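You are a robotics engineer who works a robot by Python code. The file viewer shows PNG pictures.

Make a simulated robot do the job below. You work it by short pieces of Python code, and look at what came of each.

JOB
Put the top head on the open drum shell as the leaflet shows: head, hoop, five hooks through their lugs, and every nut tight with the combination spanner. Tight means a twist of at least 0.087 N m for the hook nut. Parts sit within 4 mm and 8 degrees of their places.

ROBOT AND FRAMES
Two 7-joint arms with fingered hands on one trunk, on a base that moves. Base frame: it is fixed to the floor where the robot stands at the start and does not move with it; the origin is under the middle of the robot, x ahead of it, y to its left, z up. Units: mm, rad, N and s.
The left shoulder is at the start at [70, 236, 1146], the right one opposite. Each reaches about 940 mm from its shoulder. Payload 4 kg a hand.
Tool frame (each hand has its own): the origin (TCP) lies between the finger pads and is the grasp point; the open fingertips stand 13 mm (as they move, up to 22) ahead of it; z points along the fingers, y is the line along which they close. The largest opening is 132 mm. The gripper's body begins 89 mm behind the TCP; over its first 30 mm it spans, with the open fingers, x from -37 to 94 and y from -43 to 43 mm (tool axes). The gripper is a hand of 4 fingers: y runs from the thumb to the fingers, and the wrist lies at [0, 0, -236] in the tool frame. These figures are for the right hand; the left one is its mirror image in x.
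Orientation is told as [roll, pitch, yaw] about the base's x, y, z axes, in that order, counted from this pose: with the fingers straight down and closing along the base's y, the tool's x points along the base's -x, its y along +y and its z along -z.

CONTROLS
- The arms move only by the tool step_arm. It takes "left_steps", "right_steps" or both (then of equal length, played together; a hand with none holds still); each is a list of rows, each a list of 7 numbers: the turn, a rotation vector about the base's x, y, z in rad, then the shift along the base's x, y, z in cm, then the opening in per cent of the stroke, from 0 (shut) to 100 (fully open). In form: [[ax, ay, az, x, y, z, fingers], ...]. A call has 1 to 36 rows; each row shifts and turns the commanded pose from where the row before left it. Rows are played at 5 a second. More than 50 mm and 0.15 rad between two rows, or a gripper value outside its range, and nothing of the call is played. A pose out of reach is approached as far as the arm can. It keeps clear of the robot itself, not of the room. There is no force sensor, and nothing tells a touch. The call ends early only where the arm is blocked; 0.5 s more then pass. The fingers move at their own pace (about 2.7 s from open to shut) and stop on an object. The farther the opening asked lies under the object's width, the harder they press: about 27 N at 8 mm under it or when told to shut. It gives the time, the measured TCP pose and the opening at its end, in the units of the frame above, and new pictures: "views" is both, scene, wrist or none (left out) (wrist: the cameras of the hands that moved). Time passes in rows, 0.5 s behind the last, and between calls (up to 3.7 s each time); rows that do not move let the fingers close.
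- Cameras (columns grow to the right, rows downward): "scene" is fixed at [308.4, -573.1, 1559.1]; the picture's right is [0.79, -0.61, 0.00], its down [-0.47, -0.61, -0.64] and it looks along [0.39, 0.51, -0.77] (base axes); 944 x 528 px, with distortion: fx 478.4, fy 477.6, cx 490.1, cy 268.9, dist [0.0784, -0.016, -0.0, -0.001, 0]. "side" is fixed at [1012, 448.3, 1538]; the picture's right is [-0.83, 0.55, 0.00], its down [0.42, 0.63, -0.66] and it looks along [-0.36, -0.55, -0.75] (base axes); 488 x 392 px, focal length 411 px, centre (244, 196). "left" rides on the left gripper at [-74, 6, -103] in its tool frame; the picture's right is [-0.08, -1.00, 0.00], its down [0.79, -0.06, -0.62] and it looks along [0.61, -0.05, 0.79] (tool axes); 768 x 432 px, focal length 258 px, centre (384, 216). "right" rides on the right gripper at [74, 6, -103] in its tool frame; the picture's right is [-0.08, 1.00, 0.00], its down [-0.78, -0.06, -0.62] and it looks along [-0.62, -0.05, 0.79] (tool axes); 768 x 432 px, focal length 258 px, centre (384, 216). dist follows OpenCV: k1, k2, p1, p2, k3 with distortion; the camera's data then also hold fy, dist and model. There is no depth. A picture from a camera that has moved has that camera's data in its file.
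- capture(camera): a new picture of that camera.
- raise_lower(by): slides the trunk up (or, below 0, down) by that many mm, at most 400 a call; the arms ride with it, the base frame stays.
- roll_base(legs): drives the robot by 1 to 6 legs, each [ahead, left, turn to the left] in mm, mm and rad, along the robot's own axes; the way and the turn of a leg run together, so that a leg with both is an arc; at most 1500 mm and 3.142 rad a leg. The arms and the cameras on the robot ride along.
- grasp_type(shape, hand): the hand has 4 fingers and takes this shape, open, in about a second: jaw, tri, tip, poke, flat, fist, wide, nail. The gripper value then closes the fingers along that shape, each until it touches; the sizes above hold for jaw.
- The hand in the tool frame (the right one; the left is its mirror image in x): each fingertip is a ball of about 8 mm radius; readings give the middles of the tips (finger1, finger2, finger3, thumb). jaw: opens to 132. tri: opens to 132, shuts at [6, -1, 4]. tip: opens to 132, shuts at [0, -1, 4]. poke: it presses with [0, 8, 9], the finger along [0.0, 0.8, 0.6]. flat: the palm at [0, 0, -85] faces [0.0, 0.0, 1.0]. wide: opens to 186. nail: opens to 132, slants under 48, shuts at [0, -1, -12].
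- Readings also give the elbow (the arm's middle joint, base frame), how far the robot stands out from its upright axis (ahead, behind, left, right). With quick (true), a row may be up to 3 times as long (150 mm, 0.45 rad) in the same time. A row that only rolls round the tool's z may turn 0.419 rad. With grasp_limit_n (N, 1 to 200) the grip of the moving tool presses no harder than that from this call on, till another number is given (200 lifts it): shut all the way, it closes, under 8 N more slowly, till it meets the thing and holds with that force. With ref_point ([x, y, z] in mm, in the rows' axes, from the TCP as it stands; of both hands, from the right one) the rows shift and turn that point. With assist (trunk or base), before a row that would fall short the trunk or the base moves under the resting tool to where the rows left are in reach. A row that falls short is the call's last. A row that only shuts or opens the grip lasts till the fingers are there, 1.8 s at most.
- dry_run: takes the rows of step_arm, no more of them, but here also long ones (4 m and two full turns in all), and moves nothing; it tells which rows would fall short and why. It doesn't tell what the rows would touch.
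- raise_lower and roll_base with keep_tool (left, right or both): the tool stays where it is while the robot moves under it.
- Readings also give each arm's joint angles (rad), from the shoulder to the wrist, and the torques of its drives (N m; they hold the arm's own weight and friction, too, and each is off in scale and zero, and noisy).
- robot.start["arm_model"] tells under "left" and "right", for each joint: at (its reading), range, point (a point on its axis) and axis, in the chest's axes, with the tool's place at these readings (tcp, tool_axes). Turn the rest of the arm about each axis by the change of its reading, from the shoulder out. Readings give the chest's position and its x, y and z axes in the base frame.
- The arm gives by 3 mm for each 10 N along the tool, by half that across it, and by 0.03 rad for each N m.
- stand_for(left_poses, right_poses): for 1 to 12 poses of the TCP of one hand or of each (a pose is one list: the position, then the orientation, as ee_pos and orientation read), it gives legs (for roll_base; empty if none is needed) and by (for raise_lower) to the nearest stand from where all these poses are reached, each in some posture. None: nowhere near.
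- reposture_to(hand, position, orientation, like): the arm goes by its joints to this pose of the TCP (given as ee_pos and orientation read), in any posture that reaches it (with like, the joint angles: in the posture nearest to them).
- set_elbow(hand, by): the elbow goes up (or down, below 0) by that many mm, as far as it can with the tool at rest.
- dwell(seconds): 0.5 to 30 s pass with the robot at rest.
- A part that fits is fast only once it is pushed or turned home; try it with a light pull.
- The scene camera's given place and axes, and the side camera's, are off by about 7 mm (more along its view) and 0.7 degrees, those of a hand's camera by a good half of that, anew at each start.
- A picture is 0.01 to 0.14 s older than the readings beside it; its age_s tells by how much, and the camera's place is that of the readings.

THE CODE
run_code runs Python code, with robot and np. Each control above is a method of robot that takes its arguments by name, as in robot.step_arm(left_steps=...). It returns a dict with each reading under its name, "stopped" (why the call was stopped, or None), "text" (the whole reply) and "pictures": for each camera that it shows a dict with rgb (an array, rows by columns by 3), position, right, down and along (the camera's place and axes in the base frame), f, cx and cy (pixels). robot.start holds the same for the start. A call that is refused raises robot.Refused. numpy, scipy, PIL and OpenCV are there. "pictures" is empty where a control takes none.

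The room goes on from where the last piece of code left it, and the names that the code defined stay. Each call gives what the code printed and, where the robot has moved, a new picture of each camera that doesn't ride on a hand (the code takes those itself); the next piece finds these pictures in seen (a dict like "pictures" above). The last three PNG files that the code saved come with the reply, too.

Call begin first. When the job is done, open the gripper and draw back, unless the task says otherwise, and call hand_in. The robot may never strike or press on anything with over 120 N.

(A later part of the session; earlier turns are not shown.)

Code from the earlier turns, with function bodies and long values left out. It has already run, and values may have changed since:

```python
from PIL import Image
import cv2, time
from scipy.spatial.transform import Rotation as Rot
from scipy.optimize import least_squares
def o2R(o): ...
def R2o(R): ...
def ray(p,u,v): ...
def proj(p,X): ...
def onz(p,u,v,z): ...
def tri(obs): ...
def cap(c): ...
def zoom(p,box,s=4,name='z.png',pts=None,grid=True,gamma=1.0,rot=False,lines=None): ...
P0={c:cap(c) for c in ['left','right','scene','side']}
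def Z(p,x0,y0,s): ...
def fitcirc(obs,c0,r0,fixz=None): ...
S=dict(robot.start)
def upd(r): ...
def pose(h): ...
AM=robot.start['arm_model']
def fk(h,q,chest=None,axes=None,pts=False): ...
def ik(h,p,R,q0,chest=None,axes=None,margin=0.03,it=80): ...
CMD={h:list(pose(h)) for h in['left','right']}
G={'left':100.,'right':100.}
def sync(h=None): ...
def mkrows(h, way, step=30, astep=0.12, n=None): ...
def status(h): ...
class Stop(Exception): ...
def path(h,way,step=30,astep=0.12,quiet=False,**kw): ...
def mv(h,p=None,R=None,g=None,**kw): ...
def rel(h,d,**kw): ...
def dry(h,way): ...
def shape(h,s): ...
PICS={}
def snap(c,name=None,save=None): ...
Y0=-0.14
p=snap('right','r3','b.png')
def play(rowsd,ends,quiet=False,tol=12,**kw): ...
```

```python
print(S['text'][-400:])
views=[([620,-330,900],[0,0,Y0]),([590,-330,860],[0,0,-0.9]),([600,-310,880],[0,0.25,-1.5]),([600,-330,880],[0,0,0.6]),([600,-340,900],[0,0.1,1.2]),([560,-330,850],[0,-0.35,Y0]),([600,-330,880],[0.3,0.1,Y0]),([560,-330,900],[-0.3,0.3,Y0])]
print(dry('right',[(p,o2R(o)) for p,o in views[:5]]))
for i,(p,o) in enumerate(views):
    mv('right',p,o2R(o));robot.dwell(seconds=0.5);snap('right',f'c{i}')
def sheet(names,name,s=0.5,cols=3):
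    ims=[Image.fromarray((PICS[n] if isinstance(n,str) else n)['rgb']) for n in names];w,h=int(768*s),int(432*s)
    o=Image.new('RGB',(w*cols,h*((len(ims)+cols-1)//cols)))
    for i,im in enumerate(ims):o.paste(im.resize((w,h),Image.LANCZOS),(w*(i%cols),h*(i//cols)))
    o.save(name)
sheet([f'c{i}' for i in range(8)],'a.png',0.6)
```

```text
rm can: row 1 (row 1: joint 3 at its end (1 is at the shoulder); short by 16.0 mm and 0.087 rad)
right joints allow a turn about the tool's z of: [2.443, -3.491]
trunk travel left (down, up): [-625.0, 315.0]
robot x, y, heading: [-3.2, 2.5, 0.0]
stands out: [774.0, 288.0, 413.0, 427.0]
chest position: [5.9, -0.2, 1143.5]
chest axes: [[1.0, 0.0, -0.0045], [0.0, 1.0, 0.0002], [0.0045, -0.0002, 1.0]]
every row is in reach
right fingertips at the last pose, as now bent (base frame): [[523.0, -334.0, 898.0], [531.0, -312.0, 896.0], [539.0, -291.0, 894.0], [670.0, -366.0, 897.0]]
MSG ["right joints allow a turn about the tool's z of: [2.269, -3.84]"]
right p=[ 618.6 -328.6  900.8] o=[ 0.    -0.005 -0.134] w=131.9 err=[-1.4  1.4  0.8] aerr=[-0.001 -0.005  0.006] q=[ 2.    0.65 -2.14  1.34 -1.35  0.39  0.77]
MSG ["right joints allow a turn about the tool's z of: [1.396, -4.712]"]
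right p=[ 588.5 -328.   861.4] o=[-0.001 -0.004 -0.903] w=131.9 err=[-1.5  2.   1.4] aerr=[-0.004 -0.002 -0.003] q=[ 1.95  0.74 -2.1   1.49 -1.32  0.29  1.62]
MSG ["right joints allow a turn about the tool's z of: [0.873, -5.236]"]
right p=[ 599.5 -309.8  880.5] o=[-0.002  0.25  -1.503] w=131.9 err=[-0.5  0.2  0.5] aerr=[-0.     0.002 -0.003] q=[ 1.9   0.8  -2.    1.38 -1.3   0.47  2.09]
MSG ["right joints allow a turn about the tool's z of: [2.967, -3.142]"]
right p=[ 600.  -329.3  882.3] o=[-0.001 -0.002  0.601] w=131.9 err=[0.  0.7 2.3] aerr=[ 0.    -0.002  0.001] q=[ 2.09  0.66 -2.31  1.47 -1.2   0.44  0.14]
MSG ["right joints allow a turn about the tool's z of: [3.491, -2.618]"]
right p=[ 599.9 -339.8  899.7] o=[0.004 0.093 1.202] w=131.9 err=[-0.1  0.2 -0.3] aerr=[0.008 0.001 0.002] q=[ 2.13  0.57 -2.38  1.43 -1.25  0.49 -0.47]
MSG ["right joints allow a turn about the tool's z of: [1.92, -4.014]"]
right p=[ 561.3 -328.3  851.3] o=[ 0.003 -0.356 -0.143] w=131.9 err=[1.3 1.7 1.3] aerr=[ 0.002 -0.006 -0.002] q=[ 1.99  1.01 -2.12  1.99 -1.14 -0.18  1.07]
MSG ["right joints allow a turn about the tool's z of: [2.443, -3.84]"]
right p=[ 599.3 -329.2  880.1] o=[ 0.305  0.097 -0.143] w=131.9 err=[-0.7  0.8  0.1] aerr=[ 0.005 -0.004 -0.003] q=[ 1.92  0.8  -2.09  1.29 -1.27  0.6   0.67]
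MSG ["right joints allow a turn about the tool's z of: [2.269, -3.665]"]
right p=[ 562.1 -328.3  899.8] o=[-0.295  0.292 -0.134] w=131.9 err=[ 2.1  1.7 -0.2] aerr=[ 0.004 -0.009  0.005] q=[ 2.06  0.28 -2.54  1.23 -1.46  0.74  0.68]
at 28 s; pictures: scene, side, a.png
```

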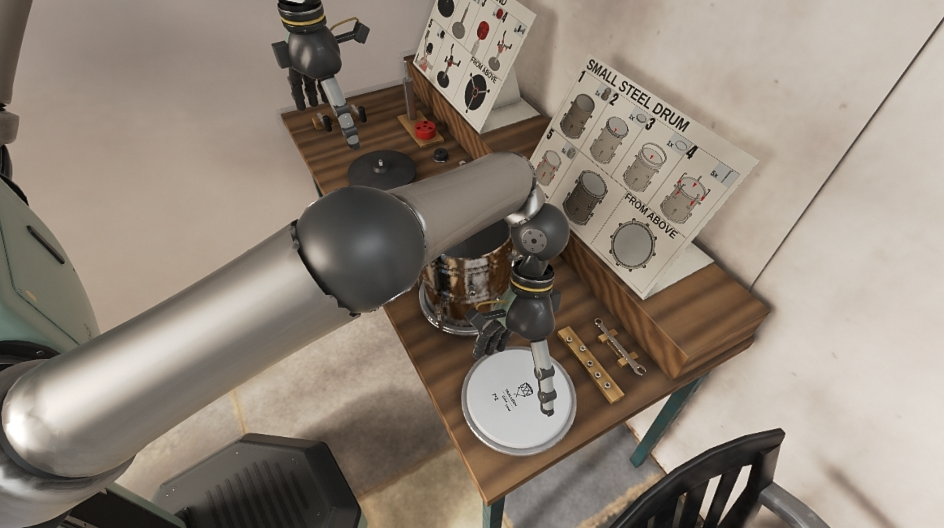

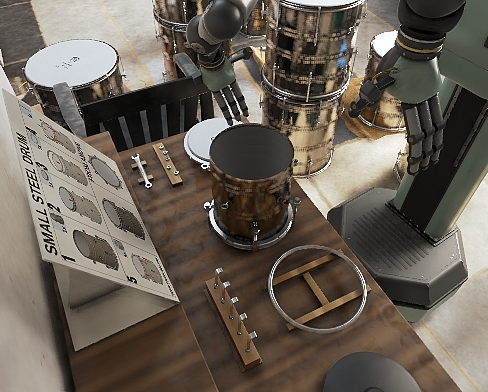

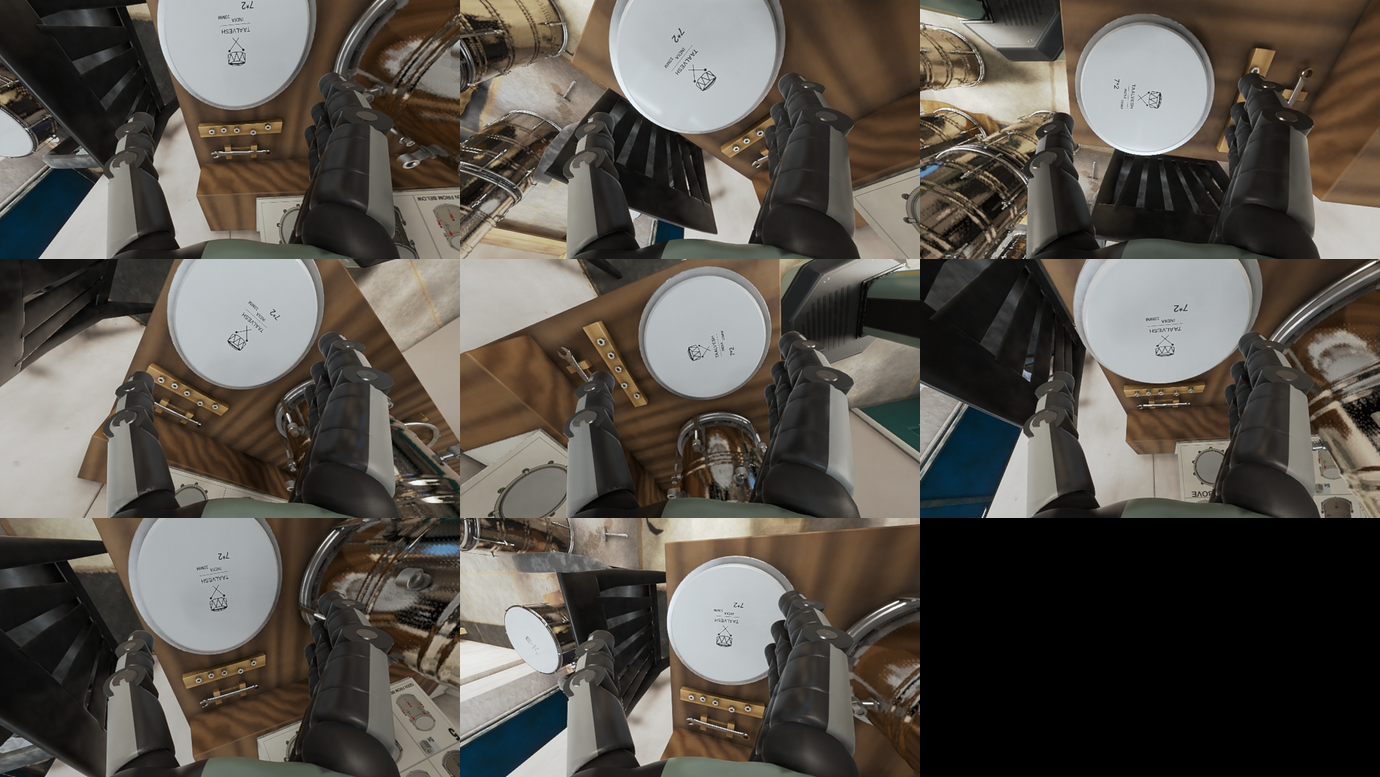

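```python
CAL={'left':np.zeros(6),'right':np.zeros(6),'scene':np.zeros(6),'side':np.zeros(6)}
def corr(p,c):
    q=dict(p);M=np.array([p['right'],p['down'],p['along']]).T
    U,_,Vt=np.linalg.svd(M);M=U@Vt
    M2=M@Rot.from_rotvec(c[3:6]).as_matrix()
    q['position']=np.array(p['position'])+M@c[:3];q['right'],q['down'],q['along']=M2.T
    return q
def handmask():
    m=np.full((432,768),255,np.uint8)
    cv2.fillPoly(m,[np.array([(165,432),(165,260),(210,175),(270,175),(275,280),(310,395),(480,395),(500,200),(530,110),(600,115),(665,200),(675,432)])],0);return m
sift=cv2.SIFT_create(contrastThreshold=0.015)
def feats(p,mask=None):
    g=cv2.cvtColor(p['rgb'],cv2.COLOR_RGB2GRAY);g=cv2.resize(g,None,fx=2,fy=2,interpolation=cv2.INTER_CUBIC)
    k,d=sift.detectAndCompute(g,None if mask is None else cv2.resize(mask,None,fx=2,fy=2,interpolation=cv2.INTER_NEAREST))
    return (np.array([x.pt for x in k])-0.25+0.5)/2-0.5,d
def tracks(ps,masks,thr=6):
    F=[feats(p,m) for p,m in zip(ps,masks)];par={}
    def find(a):
        while par.setdefault(a,a)!=a:a=par[a]
        return a
    bf=cv2.BFMatcher()
    for i in range(len(ps)):
        for j in range(i):
            if np.linalg.norm(ps[i]['position']-ps[j]['position'])<15: continue
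            for a,b in bf.knnMatch(F[i][1],F[j][1],k=2):
                if a.distance<0.72*b.distance:
                    X,e=tri([(ps[i],*F[i][0][a.queryIdx]),(ps[j],*F[j][0][a.trainIdx])])
                    if np.abs(e).max()<thr and (X-ps[i]['position'])@ps[i]['along']>60:
                        par[find((i,a.queryIdx))]=find((j,a.trainIdx))
    T={}
    for a in list(par):T.setdefault(find(a),[]).append(a)
    out=[]
    for t in T.values():
        if len(set(i for i,_ in t))==len(t): out.append([(i,*F[i][0][k]) for i,k in t])
    return out
def bundle(ps,T,fitf=False,sp=0.4,sr=0.0015):
    I=np.array([o[0] for t in T for o in t]);UV=np.array([o[1:] for t in T for o in t]);K=np.array([k for k,t in enumerate(T) for o in t]);n=len(ps)
    def res(x,full=False):
        cs=[corr(p,x[:6]+x[9+6*i:15+6*i]) for i,p in enumerate(ps)]
        O=np.array([c['position'] for c in cs])[I];M=np.array([[c['right'],c['down'],c['along']] for c in cs])[I]
        f=ps[0]['f']*(1+x[6]);cc=np.array([384+x[7],216+x[8]])
        d=np.einsum('ni,nij->nj',np.c_[(UV-cc)/f,np.ones(len(I))],M);d/=np.linalg.norm(d,axis=1)[:,None]
        Q=np.eye(3)-d[:,:,None]*d[:,None,:];A_=np.zeros((len(T),3,3));b=np.zeros((len(T),3))
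        np.add.at(A_,K,Q);np.add.at(b,K,np.einsum('nij,nj->ni',Q,O));X=np.linalg.solve(A_+1e-9*np.eye(3),b[...,None])[...,0]
        c=np.einsum('nij,nj->ni',M,X[K]-O);e=c[:,:2]/c[:,2:]*f+cc-UV
        if full:return e,X,cs
        e=e/0.4;e=np.sign(e)*np.sqrt(np.log1p(e*e/2)*2)
        return np.r_[e.ravel(),x[:3]/5,x[3:6]/0.008,x[6]/(0.02 if fitf else 1e-5),(x[7:9]+0.5)/(2 if fitf else 1e-3),(x[9:].reshape(n,6)/np.r_[[sp]*3,[sr]*3]).ravel()]
    x0=np.zeros(9+6*n);x0[7:9]=-0.5
    s=least_squares(res,x0,x_scale=np.r_[[1]*3,[.003]*3,.003,1,1,np.tile([1]*3+[.003]*3,n)],max_nfev=60)
    e,X,cs=res(s.x,True);cov=np.linalg.inv(s.jac.T@s.jac)
    print('cal',np.round(s.x[:9],4),'sd',np.round(np.sqrt(np.diag(cov))[:9],4),'med err',np.median(np.abs(e)),len(T))
    return s.x,X,cs
names=['r1','r2']+[f'c{i}' for i in range(8)]
ps=[PICS[n] for n in names]+[P0['right']]
T=tracks(ps,[handmask()]*len(ps));T3=[t for t in T if len(t)>=3]
x,X,cs=bundle(ps,T3);print(x[9:].reshape(-1,6))
x2,X2,cs2=bundle(ps,T3,True)
```

```text
cal [-0.814  2.197  3.154 -0.003 -0.002 -0.002  0.    -0.5   -0.5  ] sd [0.267 0.417 0.622 0.001 0.001 0.002 0.    0.001 0.001] med err 0.1274771587153225 495
[[-0.487 -0.357  0.849  0.001  0.001 -0.001]
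 [ 0.077  0.789  0.089 -0.001  0.    -0.001]
 [ 0.444  0.141  0.138  0.     0.001 -0.001]
 [ 0.611 -0.455 -0.681 -0.001 -0.     0.   ]
 [-0.421  0.613  0.188 -0.001 -0.     0.001]
 [-0.116 -0.216 -0.323  0.001 -0.001 -0.   ]
 [-0.364  0.145 -0.015 -0.001 -0.     0.   ]
 [-0.592  0.126 -0.252  0.001 -0.     0.001]
 [ 0.585 -0.317 -0.245 -0.001  0.     0.001]
 [ 0.309 -0.499  0.387  0.002  0.    -0.002]
 [-0.05   0.044 -0.114  0.    -0.001  0.001]]
cal [-0.712  2.182  3.02  -0.003 -0.002 -0.002  0.001 -0.253 -0.408] sd [0.281 0.442 0.711 0.001 0.001 0.002 0.001 0.24  0.335] med err 0.12758837465251816 495
at 28 s; pictures: none, as the robot has not moved
```

```python
CAL['right']=x[:6].copy()
for n,c in zip(names,cs):
    c['cx'],c['cy']=383.5,215.5;PICS[n]=c
def snap(c,name=None,save=None):
    r=robot.capture(camera=c);raw=r['pictures'][c];p=corr(raw,CAL[c]);p['raw']={k:v for k,v in raw.items()}
    p['cx']-=.5;p['cy']-=.5
    if c in('left','right'): p['tp'],p['tR']=pose(c);p['hand']=c
    if name:PICS[name]=p
    if save:Image.fromarray(p['rgb']).save(save)
    return p
m=(np.hypot(X[:,0]-578,X[:,1]+311)<60);print('logo z',np.percentile(X[m,2],[10,50,90]),m.sum())
m=(X[:,2]<760)&(X[:,2]>720)&(X[:,1]>-430)&~m;print(np.round(X[m][:30],0))
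from scipy.ndimage import map_coordinates,gaussian_filter
def circ(c,r,n=90,a0=0,a1=2*np.pi):
    a=np.linspace(a0,a1,n,endpoint=False);return np.c_[c[0]+r*np.cos(a),c[1]+r*np.sin(a),np.full(n,c[2])]
zoom(PICS['c4'],(270,0,570,260),4,'a.png')
zoom(PICS['c7'],(320,50,570,280),4,'b.png')
zoom(PICS['c5'],(250,100,600,290),4,'c.png')
```

```text
logo z [779.867 780.476 781.133] 230
[[ 747. -419.  755.]
 [ 833. -395.  756.]
 [ 795. -377.  754.]
 [ 798. -363.  747.]
 [ 790. -355.  741.]
 [ 760. -347.  734.]
 [ 822. -327.  758.]
 [ 835. -307.  750.]
 [ 705. -426.  740.]
 [ 721. -418.  753.]
 [ 724. -416.  745.]
 [ 735. -418.  755.]
 [ 821. -385.  755.]
 [ 731. -363.  760.]
 [ 730. -362.  756.]
 [ 801. -373.  757.]
 [ 801. -373.  757.]
 [ 720. -345.  746.]
 [ 753. -349.  747.]
 [ 752. -325.  757.]
 [ 719. -303.  753.]
 [ 863. -312.  742.]
 [ 722. -286.  745.]
 [ 819. -283.  757.]
 [ 876. -230.  754.]
 [ 812. -403.  755.]
 [ 812. -398.  758.]
 [ 845. -357.  749.]
 [ 805. -321.  751.]
 [ 748. -312.  759.]]
at 28 s; pictures: a.png, b.png, c.png
```

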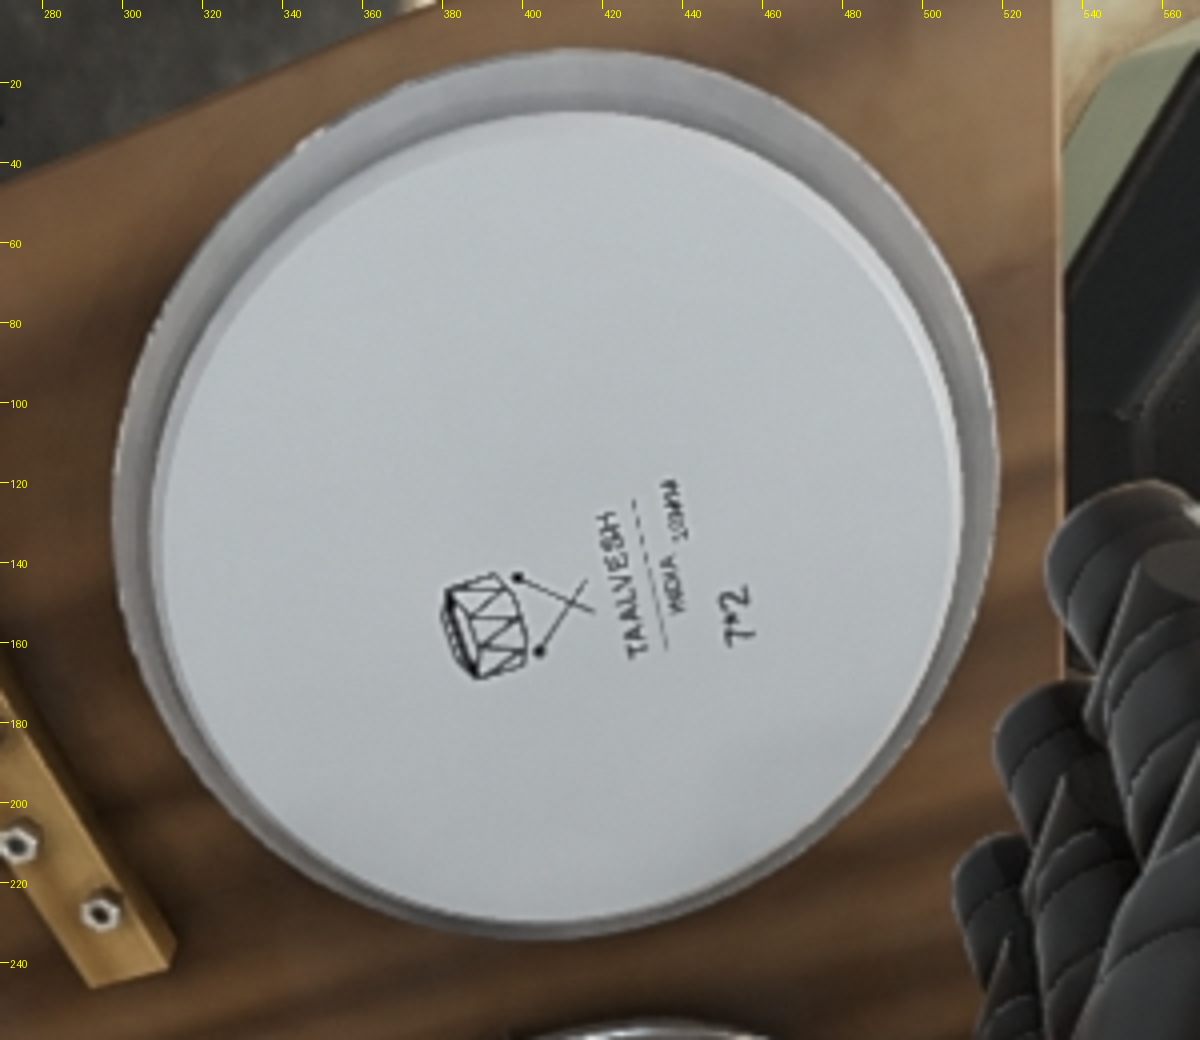

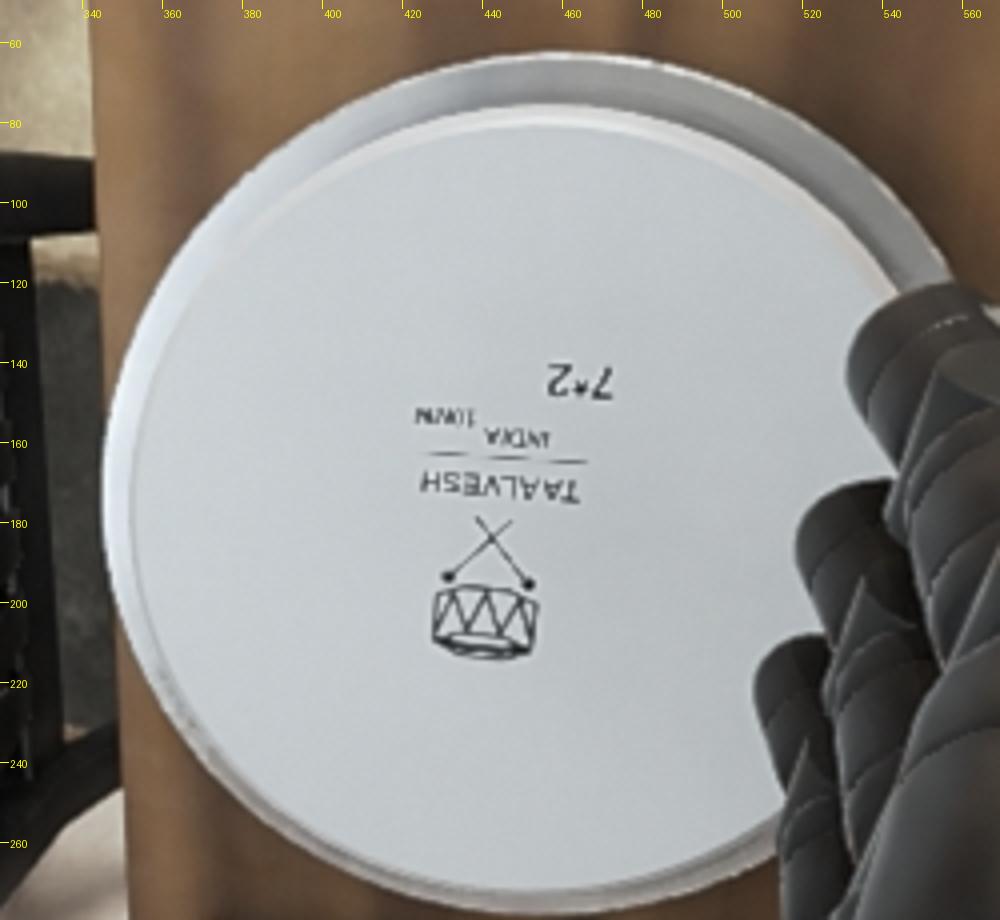

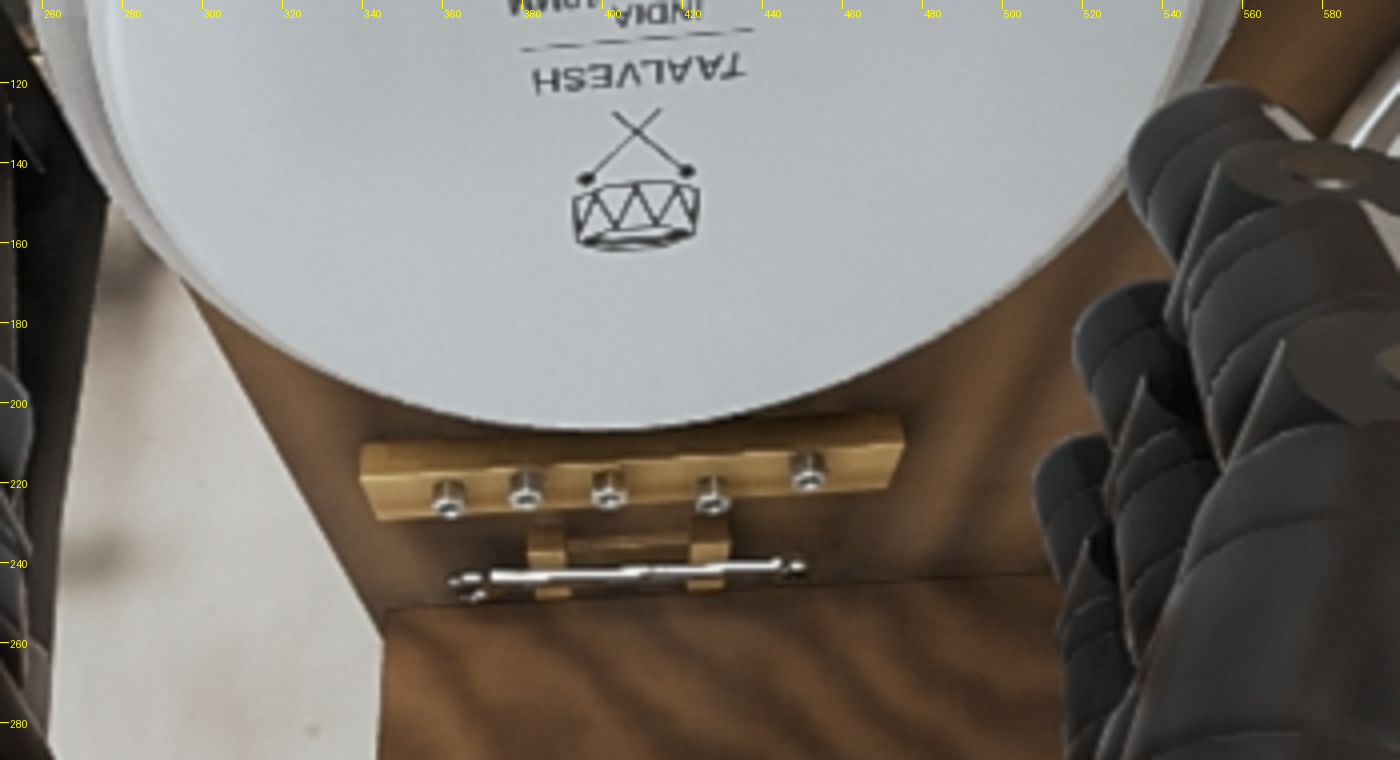

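```python
def edgefit(ps,c,r,win=4,sign=0,masks=None,it=3,n=120,free=(1,1,1,1),show=True,minG=4,arc=None):
    q=np.array([*c,r],float)
    for k in range(it):
        obs=[]
        for j,p in enumerate(ps):
            g=gaussian_filter(p['rgb'].astype(float).mean(2),0.7);H,W=g.shape
            a=proj(p,circ(q[:3],q[3],n));b=proj(p,circ(q[:3],q[3]+.5,n));tg=np.roll(a,-1,0)-np.roll(a,1,0);N=np.c_[tg[:,1],-tg[:,0]];N/=np.linalg.norm(N,axis=1)[:,None];N*=np.sign(((b-a)*N).sum(1))[:,None]
            t=np.arange(-win,win+.01,.25)
            for i,(u,nn) in enumerate(zip(a,N)):
                if not(3<u[0]<W-4 and 3<u[1]<H-4):continue
                if masks is not None and masks[j] is not None and masks[j][int(u[1]),int(u[0])]==0:continue
                v=map_coordinates(g,[u[1]+t*nn[1],u[0]+t*nn[0]],order=1);d=np.gradient(v)*4;d=np.abs(d) if sign==0 else d*sign
                m=d.argmax()
                if 0<m<len(t)-1 and d[m]>minG:obs.append((j,*(u+t[m]*nn)))
        rays=[ray(ps[j],u,v) for j,u,v in obs];O=np.array([r_[0] for r_ in rays]);D=np.array([r_[1] for r_ in rays]);q0=q.copy()
        def f(q):
            X=O+D*((q[2]-O[:,2])/D[:,2])[:,None];return np.r_[np.hypot(X[:,0]-q[0],X[:,1]-q[1])-q[3],(q-q0)*(1-np.array(free))*1e3]
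        s=least_squares(f,q,loss='cauchy',f_scale=0.5);q=s.x;win=max(2,win*0.6)
    if show:print('circle',q,'n',len(obs),'med',np.median(np.abs(s.fun)))
    return q
cp=[PICS[n] for n in names];hm=handmask()
qo=edgefit(cp,[578,-311,772],101,8,-1,[hm]*10,5)
qi=edgefit(cp,[qo[0],qo[1],778],91,4,-1,[hm]*10,5)
mv('right',[560,-320,900],o2R([0,0,Y0]),quiet=True)
upd(robot.raise_lower(by=60));sync();print(status('right'))
print(dry('right',[([440,-310,880],o2R([0,-0.3,Y0])),([400,-300,760],o2R([0,-0.55,Y0]))]))
```

```text
circle [ 584.38  -317.678  779.572   93.65 ] n 578 med 0.6125002979669318
circle [ 585.737 -316.85   781.297   91.172] n 536 med 0.5200184852649627
MSG ["right joints allow a turn about the tool's z of: [2.094, -4.014]"]
right p=[ 560.5 -320.   958.2] o=[ 0.    -0.005 -0.141] w=131.9 err=[0. 0. 0.] aerr=[0. 0. 0.] q=[ 2.18  0.73 -2.32  1.67 -1.22  0.4   0.99]
every row is in reach
right fingertips at the last pose, as now bent (base frame): [[393.0, -223.0, 745.0], [412.0, -226.0, 757.0], [432.0, -229.0, 769.0], [391.0, -374.0, 758.0]]
at 30 s; pictures: scene, side
```

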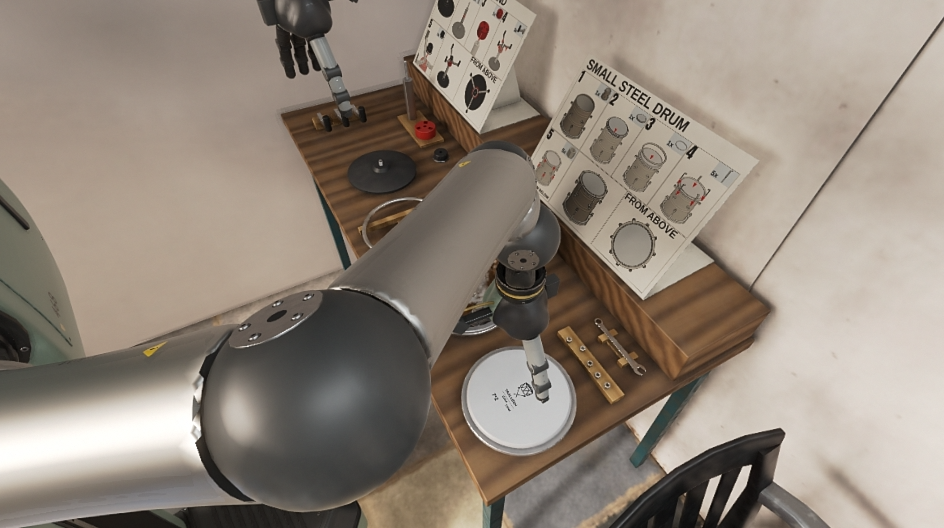

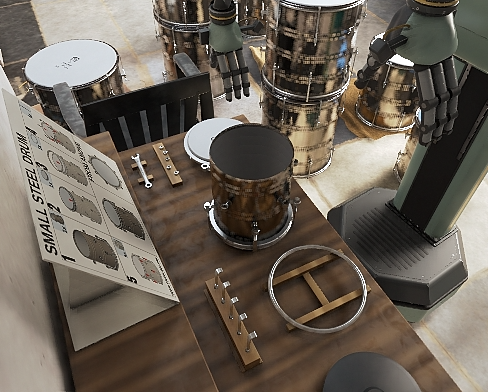

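```python
def play(rowsd,ends,quiet=False,**kw):
    n=len(next(iter(rowsd.values())))
    for i in range(0,n,36):
        r=upd(robot.step_arm(**{h+'_steps':[[float(x) for x in row] for row in rows[i:i+36]] for h,rows in rowsd.items()},**kw))
        extra=[l for l in r['text'].split('\n') if l and 'joints allow a turn' not in l and not any(l.startswith(k) for k in('time_s','left_','right_','trunk travel','robot x','stands out','chest '))]
        if extra: print('MSG',extra)
        if r['stopped'] or any(('short' in l or 'reach' in l or 'block' in l) for l in extra):
            print('STOPPED',r['stopped'])
            for h in rowsd: print(status(h));sync(h);G[h]=rowsd[h][min(i+35,n-1)][6]
            raise Stop()
    for h,e in ends.items():
        CMD[h]=[e[0],e[1]];G[h]=e[2]
        if not quiet:print(status(h))
    return r
path('right',[([440,-310,880],o2R([0,-0.3,Y0])),([385,-300,790],o2R([0,-0.55,Y0])),([385,-300,745],o2R([0,-0.65,Y0]))])
p=snap('right','r4','a.png')
zoom(p,(250,100,550,280),4,'b.png',gamma=0.7)
```

```text
right p=[ 385.7 -298.4  746.4] o=[-0.001 -0.649 -0.135] w=131.9 err=[0.7 1.6 1.4] aerr=[-0.001  0.001  0.004] q=[ 1.13  1.3  -2.28  2.38  0.42 -1.11 -0.07]
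at 34 s; pictures: scene, side, a.png, b.png
```

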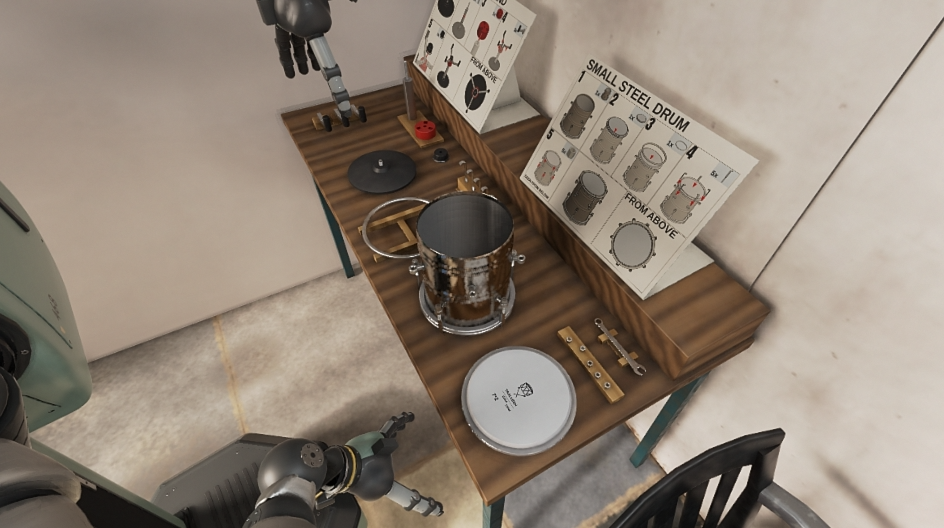

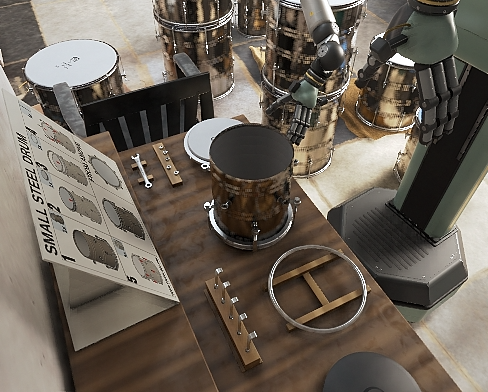

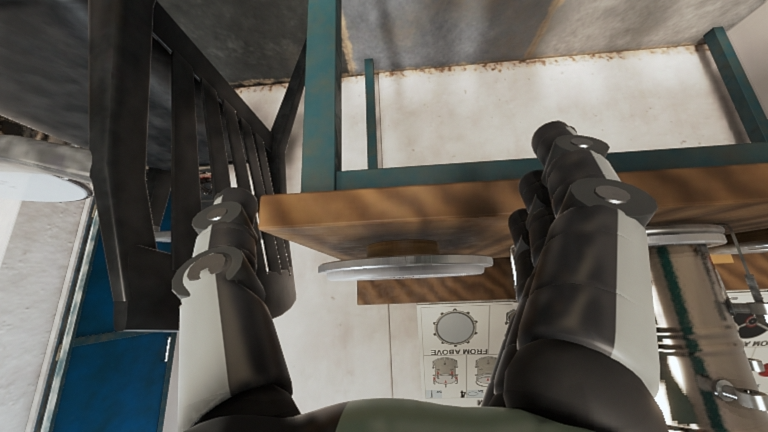

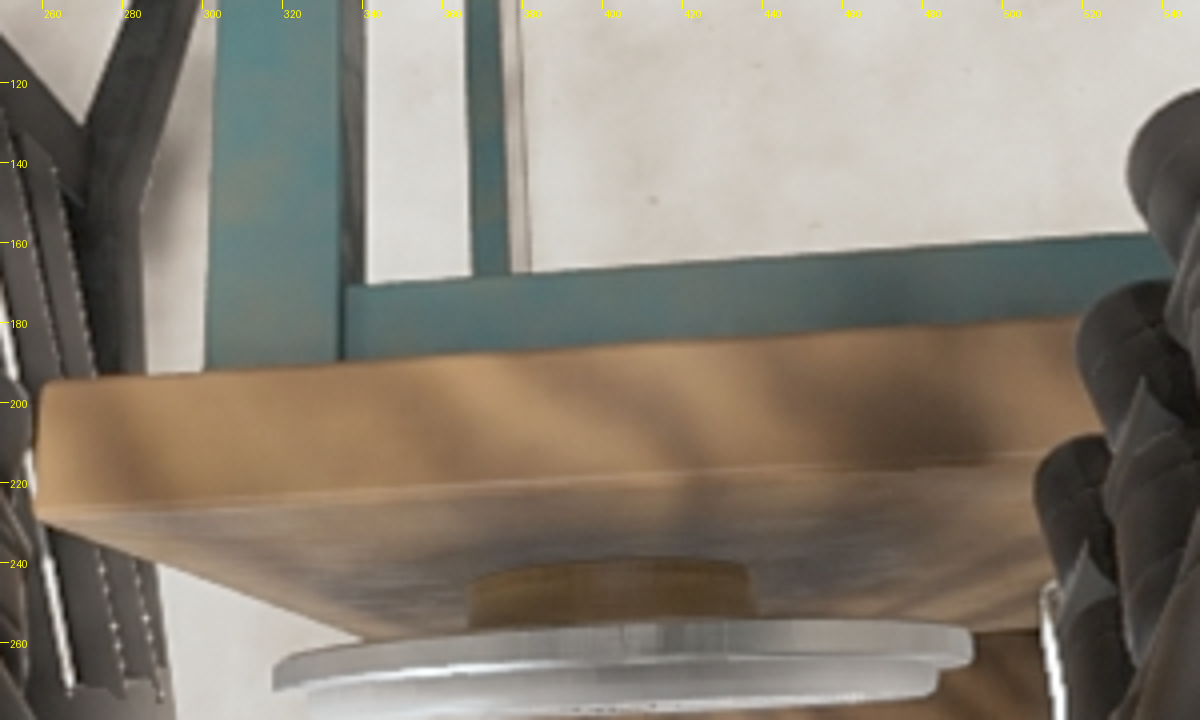

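```python
p=PICS['r4'];A=Z(p,250,100,4)
def oncyl(p,u,v,c,r,far=False):
    o,d=ray(p,u,v);a=d[:2]@d[:2];w=o[:2]-np.array(c[:2]);b=w@d[:2];cc=w@w-r*r;disc=b*b-a*cc
    if disc<0:return o+d*(-b/a)
    return o+d*((-b+(1 if far else -1)*np.sqrt(disc))/a)
HC=[585.2,-317.2]
def missdist(p,u,v,c):
    o,d=ray(p,u,v);w=np.array(c[:2])-o[:2];n=np.array([-d[1],d[0]]);return w@n/np.linalg.norm(n)
print('flange r',missdist(*A(273,680),HC),missdist(*A(973,645),HC),'collar',missdist(*A(308,705),HC),missdist(*A(938,680),HC),'block',missdist(*A(468,610),HC),missdist(*A(752,595),HC))
print('z',oncyl(*A(620,622),HC,101),oncyl(*A(620,654),HC,101),oncyl(*A(610,557),HC,44))
for u,v in[(308,180),(270,150),(335,160),(390,135),(375,120)]:print('floor',onz(P0['side'],u,v,0))
path('right',[([385,-300,810],None),([470,-160,830],o2R([0,-0.6,0.35]))])
p=snap('right','r5','a.png')
mv('right',[460,-100,900],o2R([0,-0.6,0.1]))
p=snap('right','r6','b.png')
```

```text
flange r 97.40700610698359 -103.69095497313491 collar 87.72077329515439 -93.71900005674645 block 40.7913805091206 -45.742899631769035
z [ 485.605 -300.41   763.301] [ 485.533 -300.843  769.885] [ 542.109 -308.302  740.161]
floor [ -65.924 -583.228    0.   ]
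floor [ -36.239 -875.796    0.   ]
floor [-281.713 -618.164    0.   ]
floor [-682.472 -599.591    0.   ]
floor [-709.793 -744.547    0.   ]
MSG ['right hand out of reach, approached as far as the arm can: row 3 (row 3: joint 4 at its end (1 is at the shoulder); short by 14.0 mm and 0.0 rad)']
STOPPED None
right p=[ 383.9 -301.1  797.3] o=[-0.001 -0.649 -0.135] w=131.9 err=[-1.1 -1.1 52.3] aerr=[-0.001  0.001  0.004] q=[ 1.18  1.43 -2.07  2.51 -0.1  -1.14  0.26]
Traceback (most recent call last):
  File "code13", line 13, in <module>
    path('right',[([385,-300,810],None),([470,-160,830],o2R([0,-0.6,0.35]))])
    ~~~~^^^^^^^^^^^^^^^^^^^^^^^^^^^^^^^^^^^^^^^^^^^^^^^^^^^^^^^^^^^^^^^^^^^^^
  File "code5", line 64, in path
    rows,e=mkrows(h,way,step,astep);return play({h:rows},{h:e},quiet,**kw)
                                           ~~~~^^^^^^^^^^^^^^^^^^^^^^^^^^^
  File "code12", line 11, in play
    raise Stop()
Stop
at 35 s; pictures: scene, side
```

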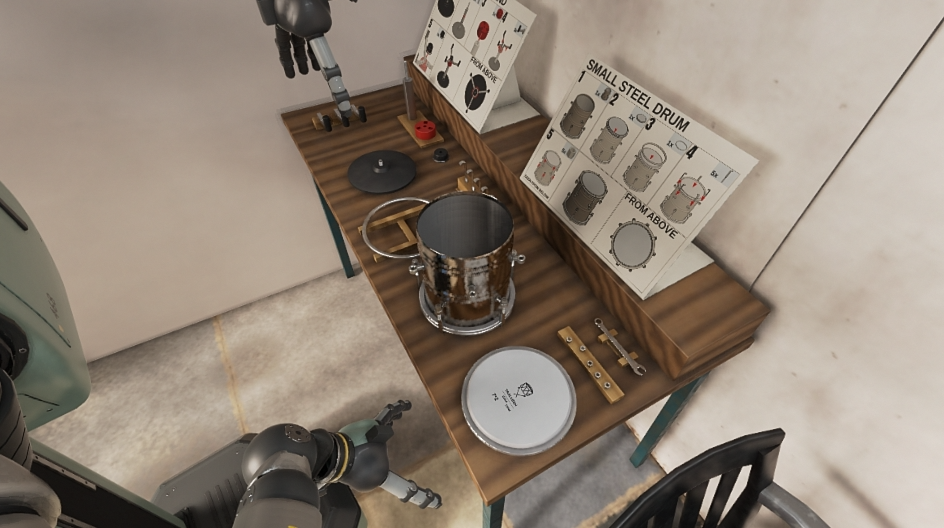

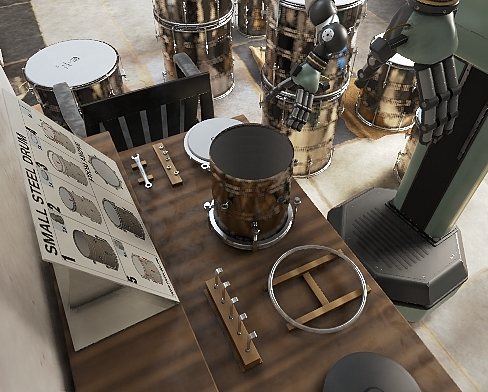

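```python
qo=edgefit(cp,[586,-320,770],100.5,4,-1,[hm]*10,5)
qi=edgefit(cp,[qo[0],qo[1],780.5],90.7,2,-1,[hm]*10,5)
upd(robot.raise_lower(by=70));sync()
path('right',[([470,-160,820],o2R([0,-0.55,0.3]))])
p=snap('right','r5','a.png')
mv('right',[480,-90,890],o2R([0,-0.45,0.1]))
p=snap('right','r6','b.png')
```

```text
circle [ 585.129 -318.507  778.178   94.414] n 554 med 0.5710418763001712
circle [ 585.73  -316.843  781.317   91.164] n 538 med 0.5175306151372254
right p=[ 469.4 -160.3  822.4] o=[ 0.005 -0.554  0.294] w=131.9 err=[-0.6 -0.3  2.4] aerr=[ 0.005 -0.003 -0.003] q=[ 1.26  0.92 -1.91  2.19 -0.65 -0.86  0.56]
right p=[481.1 -90.8 890.4] o=[-0.002 -0.456  0.094] w=131.9 err=[ 1.1 -0.8  0.4] aerr=[-0.001 -0.006 -0.007] q=[ 1.52  0.49 -1.83  2.15 -1.35 -0.66  1.55]
at 40 s; pictures: scene, side, a.png, b.png
```

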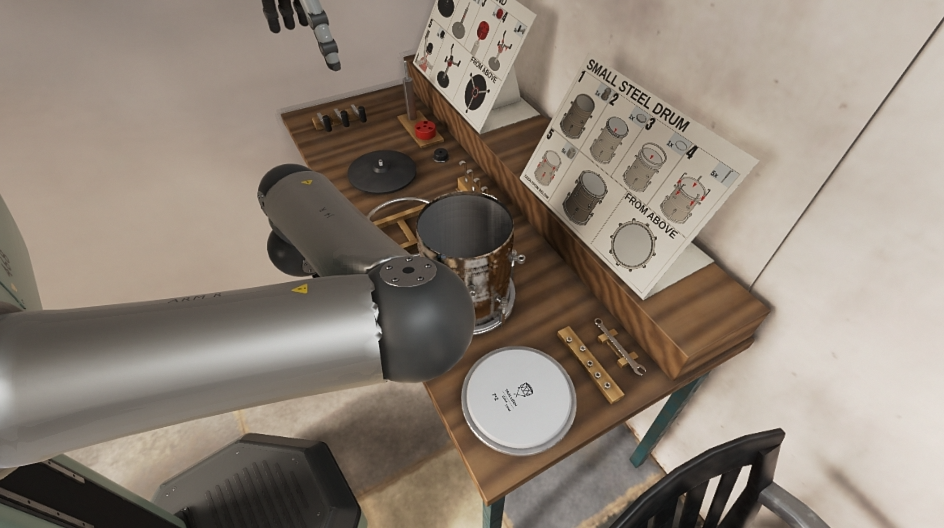

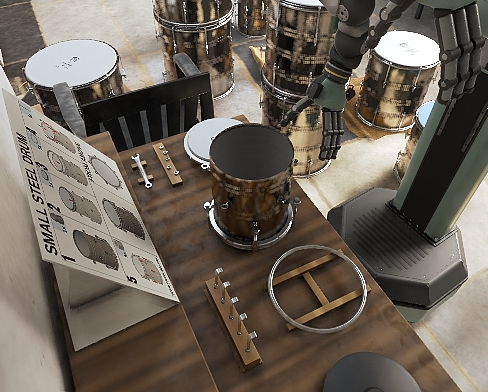

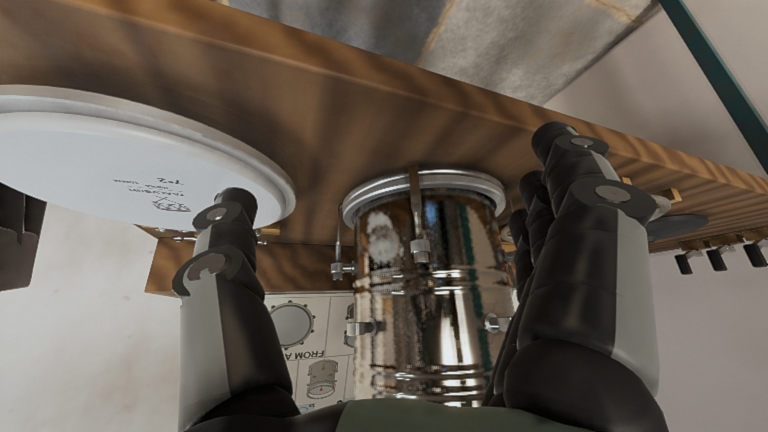

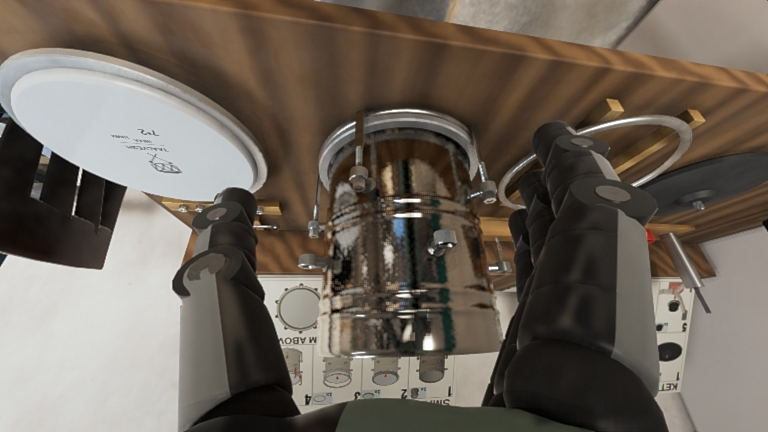

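```python
mv('right',[520,-135,815],o2R([0,-0.55,0.55]))
p=snap('right','r7')
im=zoom(p,(290,110,520,400),4,None,gamma=0.75);im.save('a.png')
path('right',[([490,-130,900],o2R([0,-0.4,0.3])),([530,-110,1040],o2R([0,0,0])),([650,-80,1040],o2R([0,0.1,-0.1]))])
p=snap('right','r8','b.png')
mv('right',[660,-80,1040],o2R([0,0.15,0.9]))
p=snap('right','r9','c.png')
```

```text
right p=[ 520.4 -135.   816.1] o=[ 0.004 -0.553  0.549] w=131.9 err=[0.4 0.  1.1] aerr=[ 0.004 -0.001  0.001] q=[ 1.36  0.86 -1.96  2.02 -0.56 -0.59  0.29]
right p=[ 650.2  -77.3 1040.1] o=[-0.008  0.098 -0.102] w=131.9 err=[0.2 2.7 0.1] aerr=[-0.008 -0.001 -0.001] q=[ 1.96 -0.04 -2.28  0.88 -1.32  0.82  0.96]
right p=[ 661.6  -78.5 1040.8] o=[-0.004  0.146  0.897] w=131.9 err=[1.6 1.5 0.8] aerr=[ 0.001 -0.006 -0.002] q=[ 1.92 -0.23 -2.53  0.69 -1.34  1.   -0.11]
at 47 s; pictures: scene, side, a.png, b.png, c.png
```

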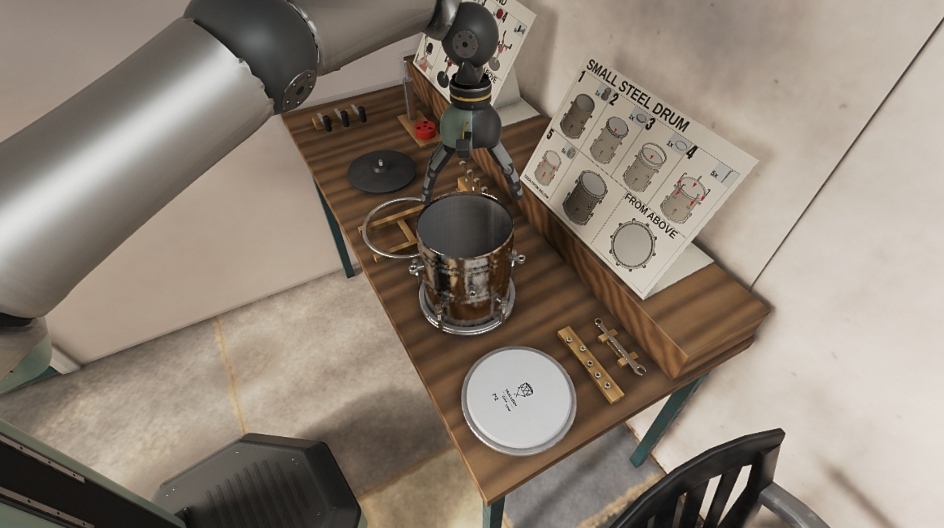

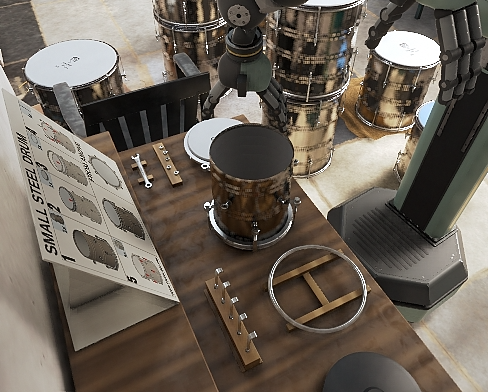

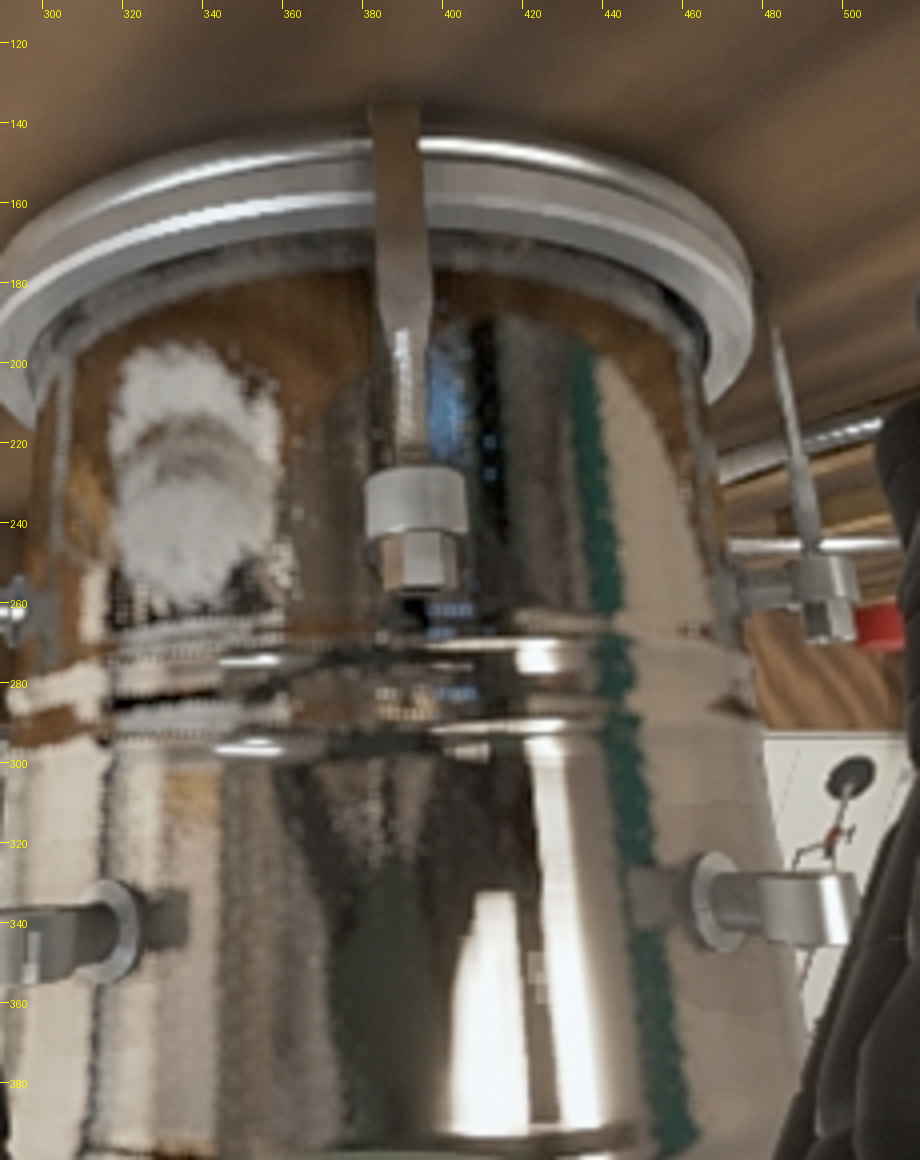

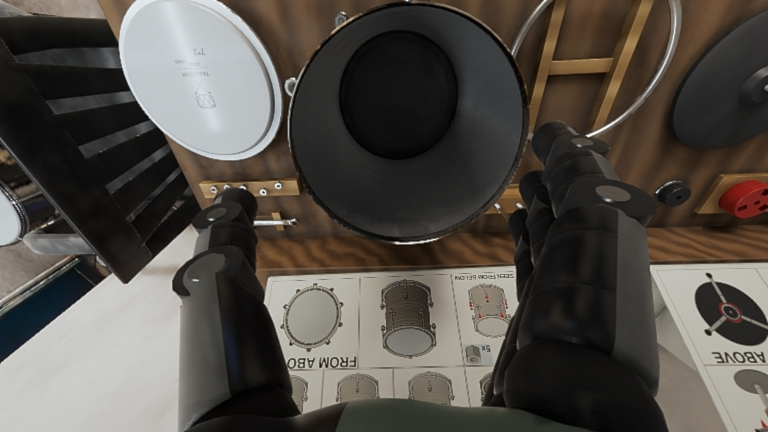

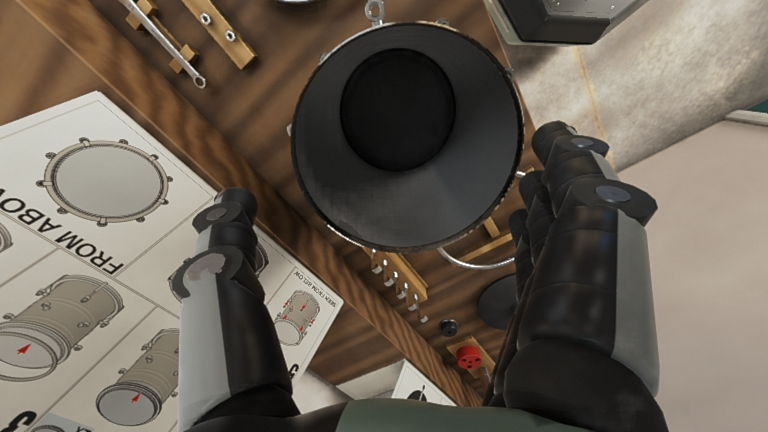

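```python
mv('right',[560,-250,1060],o2R([0,0,0.3]),quiet=True)
p=snap('right','r10')
mv('right',[520,-330,1060],o2R([0,0,0]),quiet=True)
def O(yaw,pitch=0,roll=0):
    # tilt about base axes applied after yaw
    return Rot.from_euler('xy',[roll,pitch]).as_matrix()@o2R([0,0,yaw])
path('left',[([560,230,1100],O(1.5)),([600,230,1000],O(np.pi-0.14))],astep=0.145)
views=[([600,230,1000],O(3.0)),([640,220,900],O(3.0)),([600,250,920],O(3.0,-0.35)),([620,260,930],O(2.2)),([620,230,930],O(1.6,0.1)),([600,230,920],O(2.6,0,-0.25)),([620,220,930],O(3.8)),([620,200,950],O(4.3,0,0.1))]
for i,(p,R) in enumerate(views):
    mv('left',p,R,astep=0.145);robot.dwell(seconds=0.5);snap('left',f'l{i}')
sheet([f'l{i}' for i in range(8)]+['r10'],'a.png',0.6)
```

```text
left p=[ 598.1  230.3 1001.3] o=[ 0.004 -0.005  3.001] w=131.8 err=[-1.9  0.3  1.3] aerr=[-0.003  0.006 -0.001] q=[ 1.98  0.54 -2.12  1.49 -1.27  0.38  0.77]
left p=[ 599.2  231.5 1001.7] o=[ 0.004 -0.008  3.003] w=131.8 err=[-0.8  1.5  1.7] aerr=[-0.003  0.008  0.003] q=[ 1.98  0.54 -2.12  1.49 -1.27  0.38  0.77]
left p=[636.6 221.6 902.1] o=[ 0.004 -0.01   3.003] w=131.8 err=[-3.4  1.6  2.1] aerr=[-0.003  0.01   0.003] q=[ 1.76  0.41 -2.15  1.24 -1.14  0.33  0.7 ]
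left p=[598.4 251.2 921.5] o=[-0.055  0.347  2.991] w=131.8 err=[-1.6  1.2  1.5] aerr=[ 0.003 -0.001  0.001] q=[ 1.87  0.76 -2.16  1.84 -0.97 -0.2   0.89]
left p=[617.7 261.3 932.1] o=[ 0.002 -0.004  2.2  ] w=131.8 err=[-2.3  1.3  2.1] aerr=[0.002 0.004 0.   ] q=[ 1.86  0.54 -2.18  1.38 -1.16  0.33 -0.11]
left p=[619.5 231.5 932.5] o=[ 0.103 -0.01   1.597] w=131.8 err=[-0.5  1.5  2.5] aerr=[ 0.007  0.003 -0.003] q=[ 1.85  0.38 -2.26  1.24 -1.17  0.49 -0.71]
left p=[598.8 233.1 922.7] o=[0.217 0.123 2.617] w=131.8 err=[-1.2  3.1  2.7] aerr=[0.001 0.005 0.003] q=[ 1.7   0.72 -1.92  1.45 -1.14  0.31  0.23]
left p=[617.7 222.5 934.2] o=[-0.003 -0.001 -2.478] w=131.8 err=[-2.3  2.5  4.2] aerr=[0.002 0.003 0.005] q=[ 1.77  0.5  -2.01  1.35 -1.27  0.24  1.51]
left p=[617.4 200.5 953.5] o=[-0.04   0.089 -1.984] w=131.8 err=[-2.6  0.5  3.5] aerr=[-0.002  0.001  0.001] q=[ 1.84  0.38 -2.08  1.34 -1.3   0.27  2.09]
at 71 s; pictures: scene, side, a.png
```

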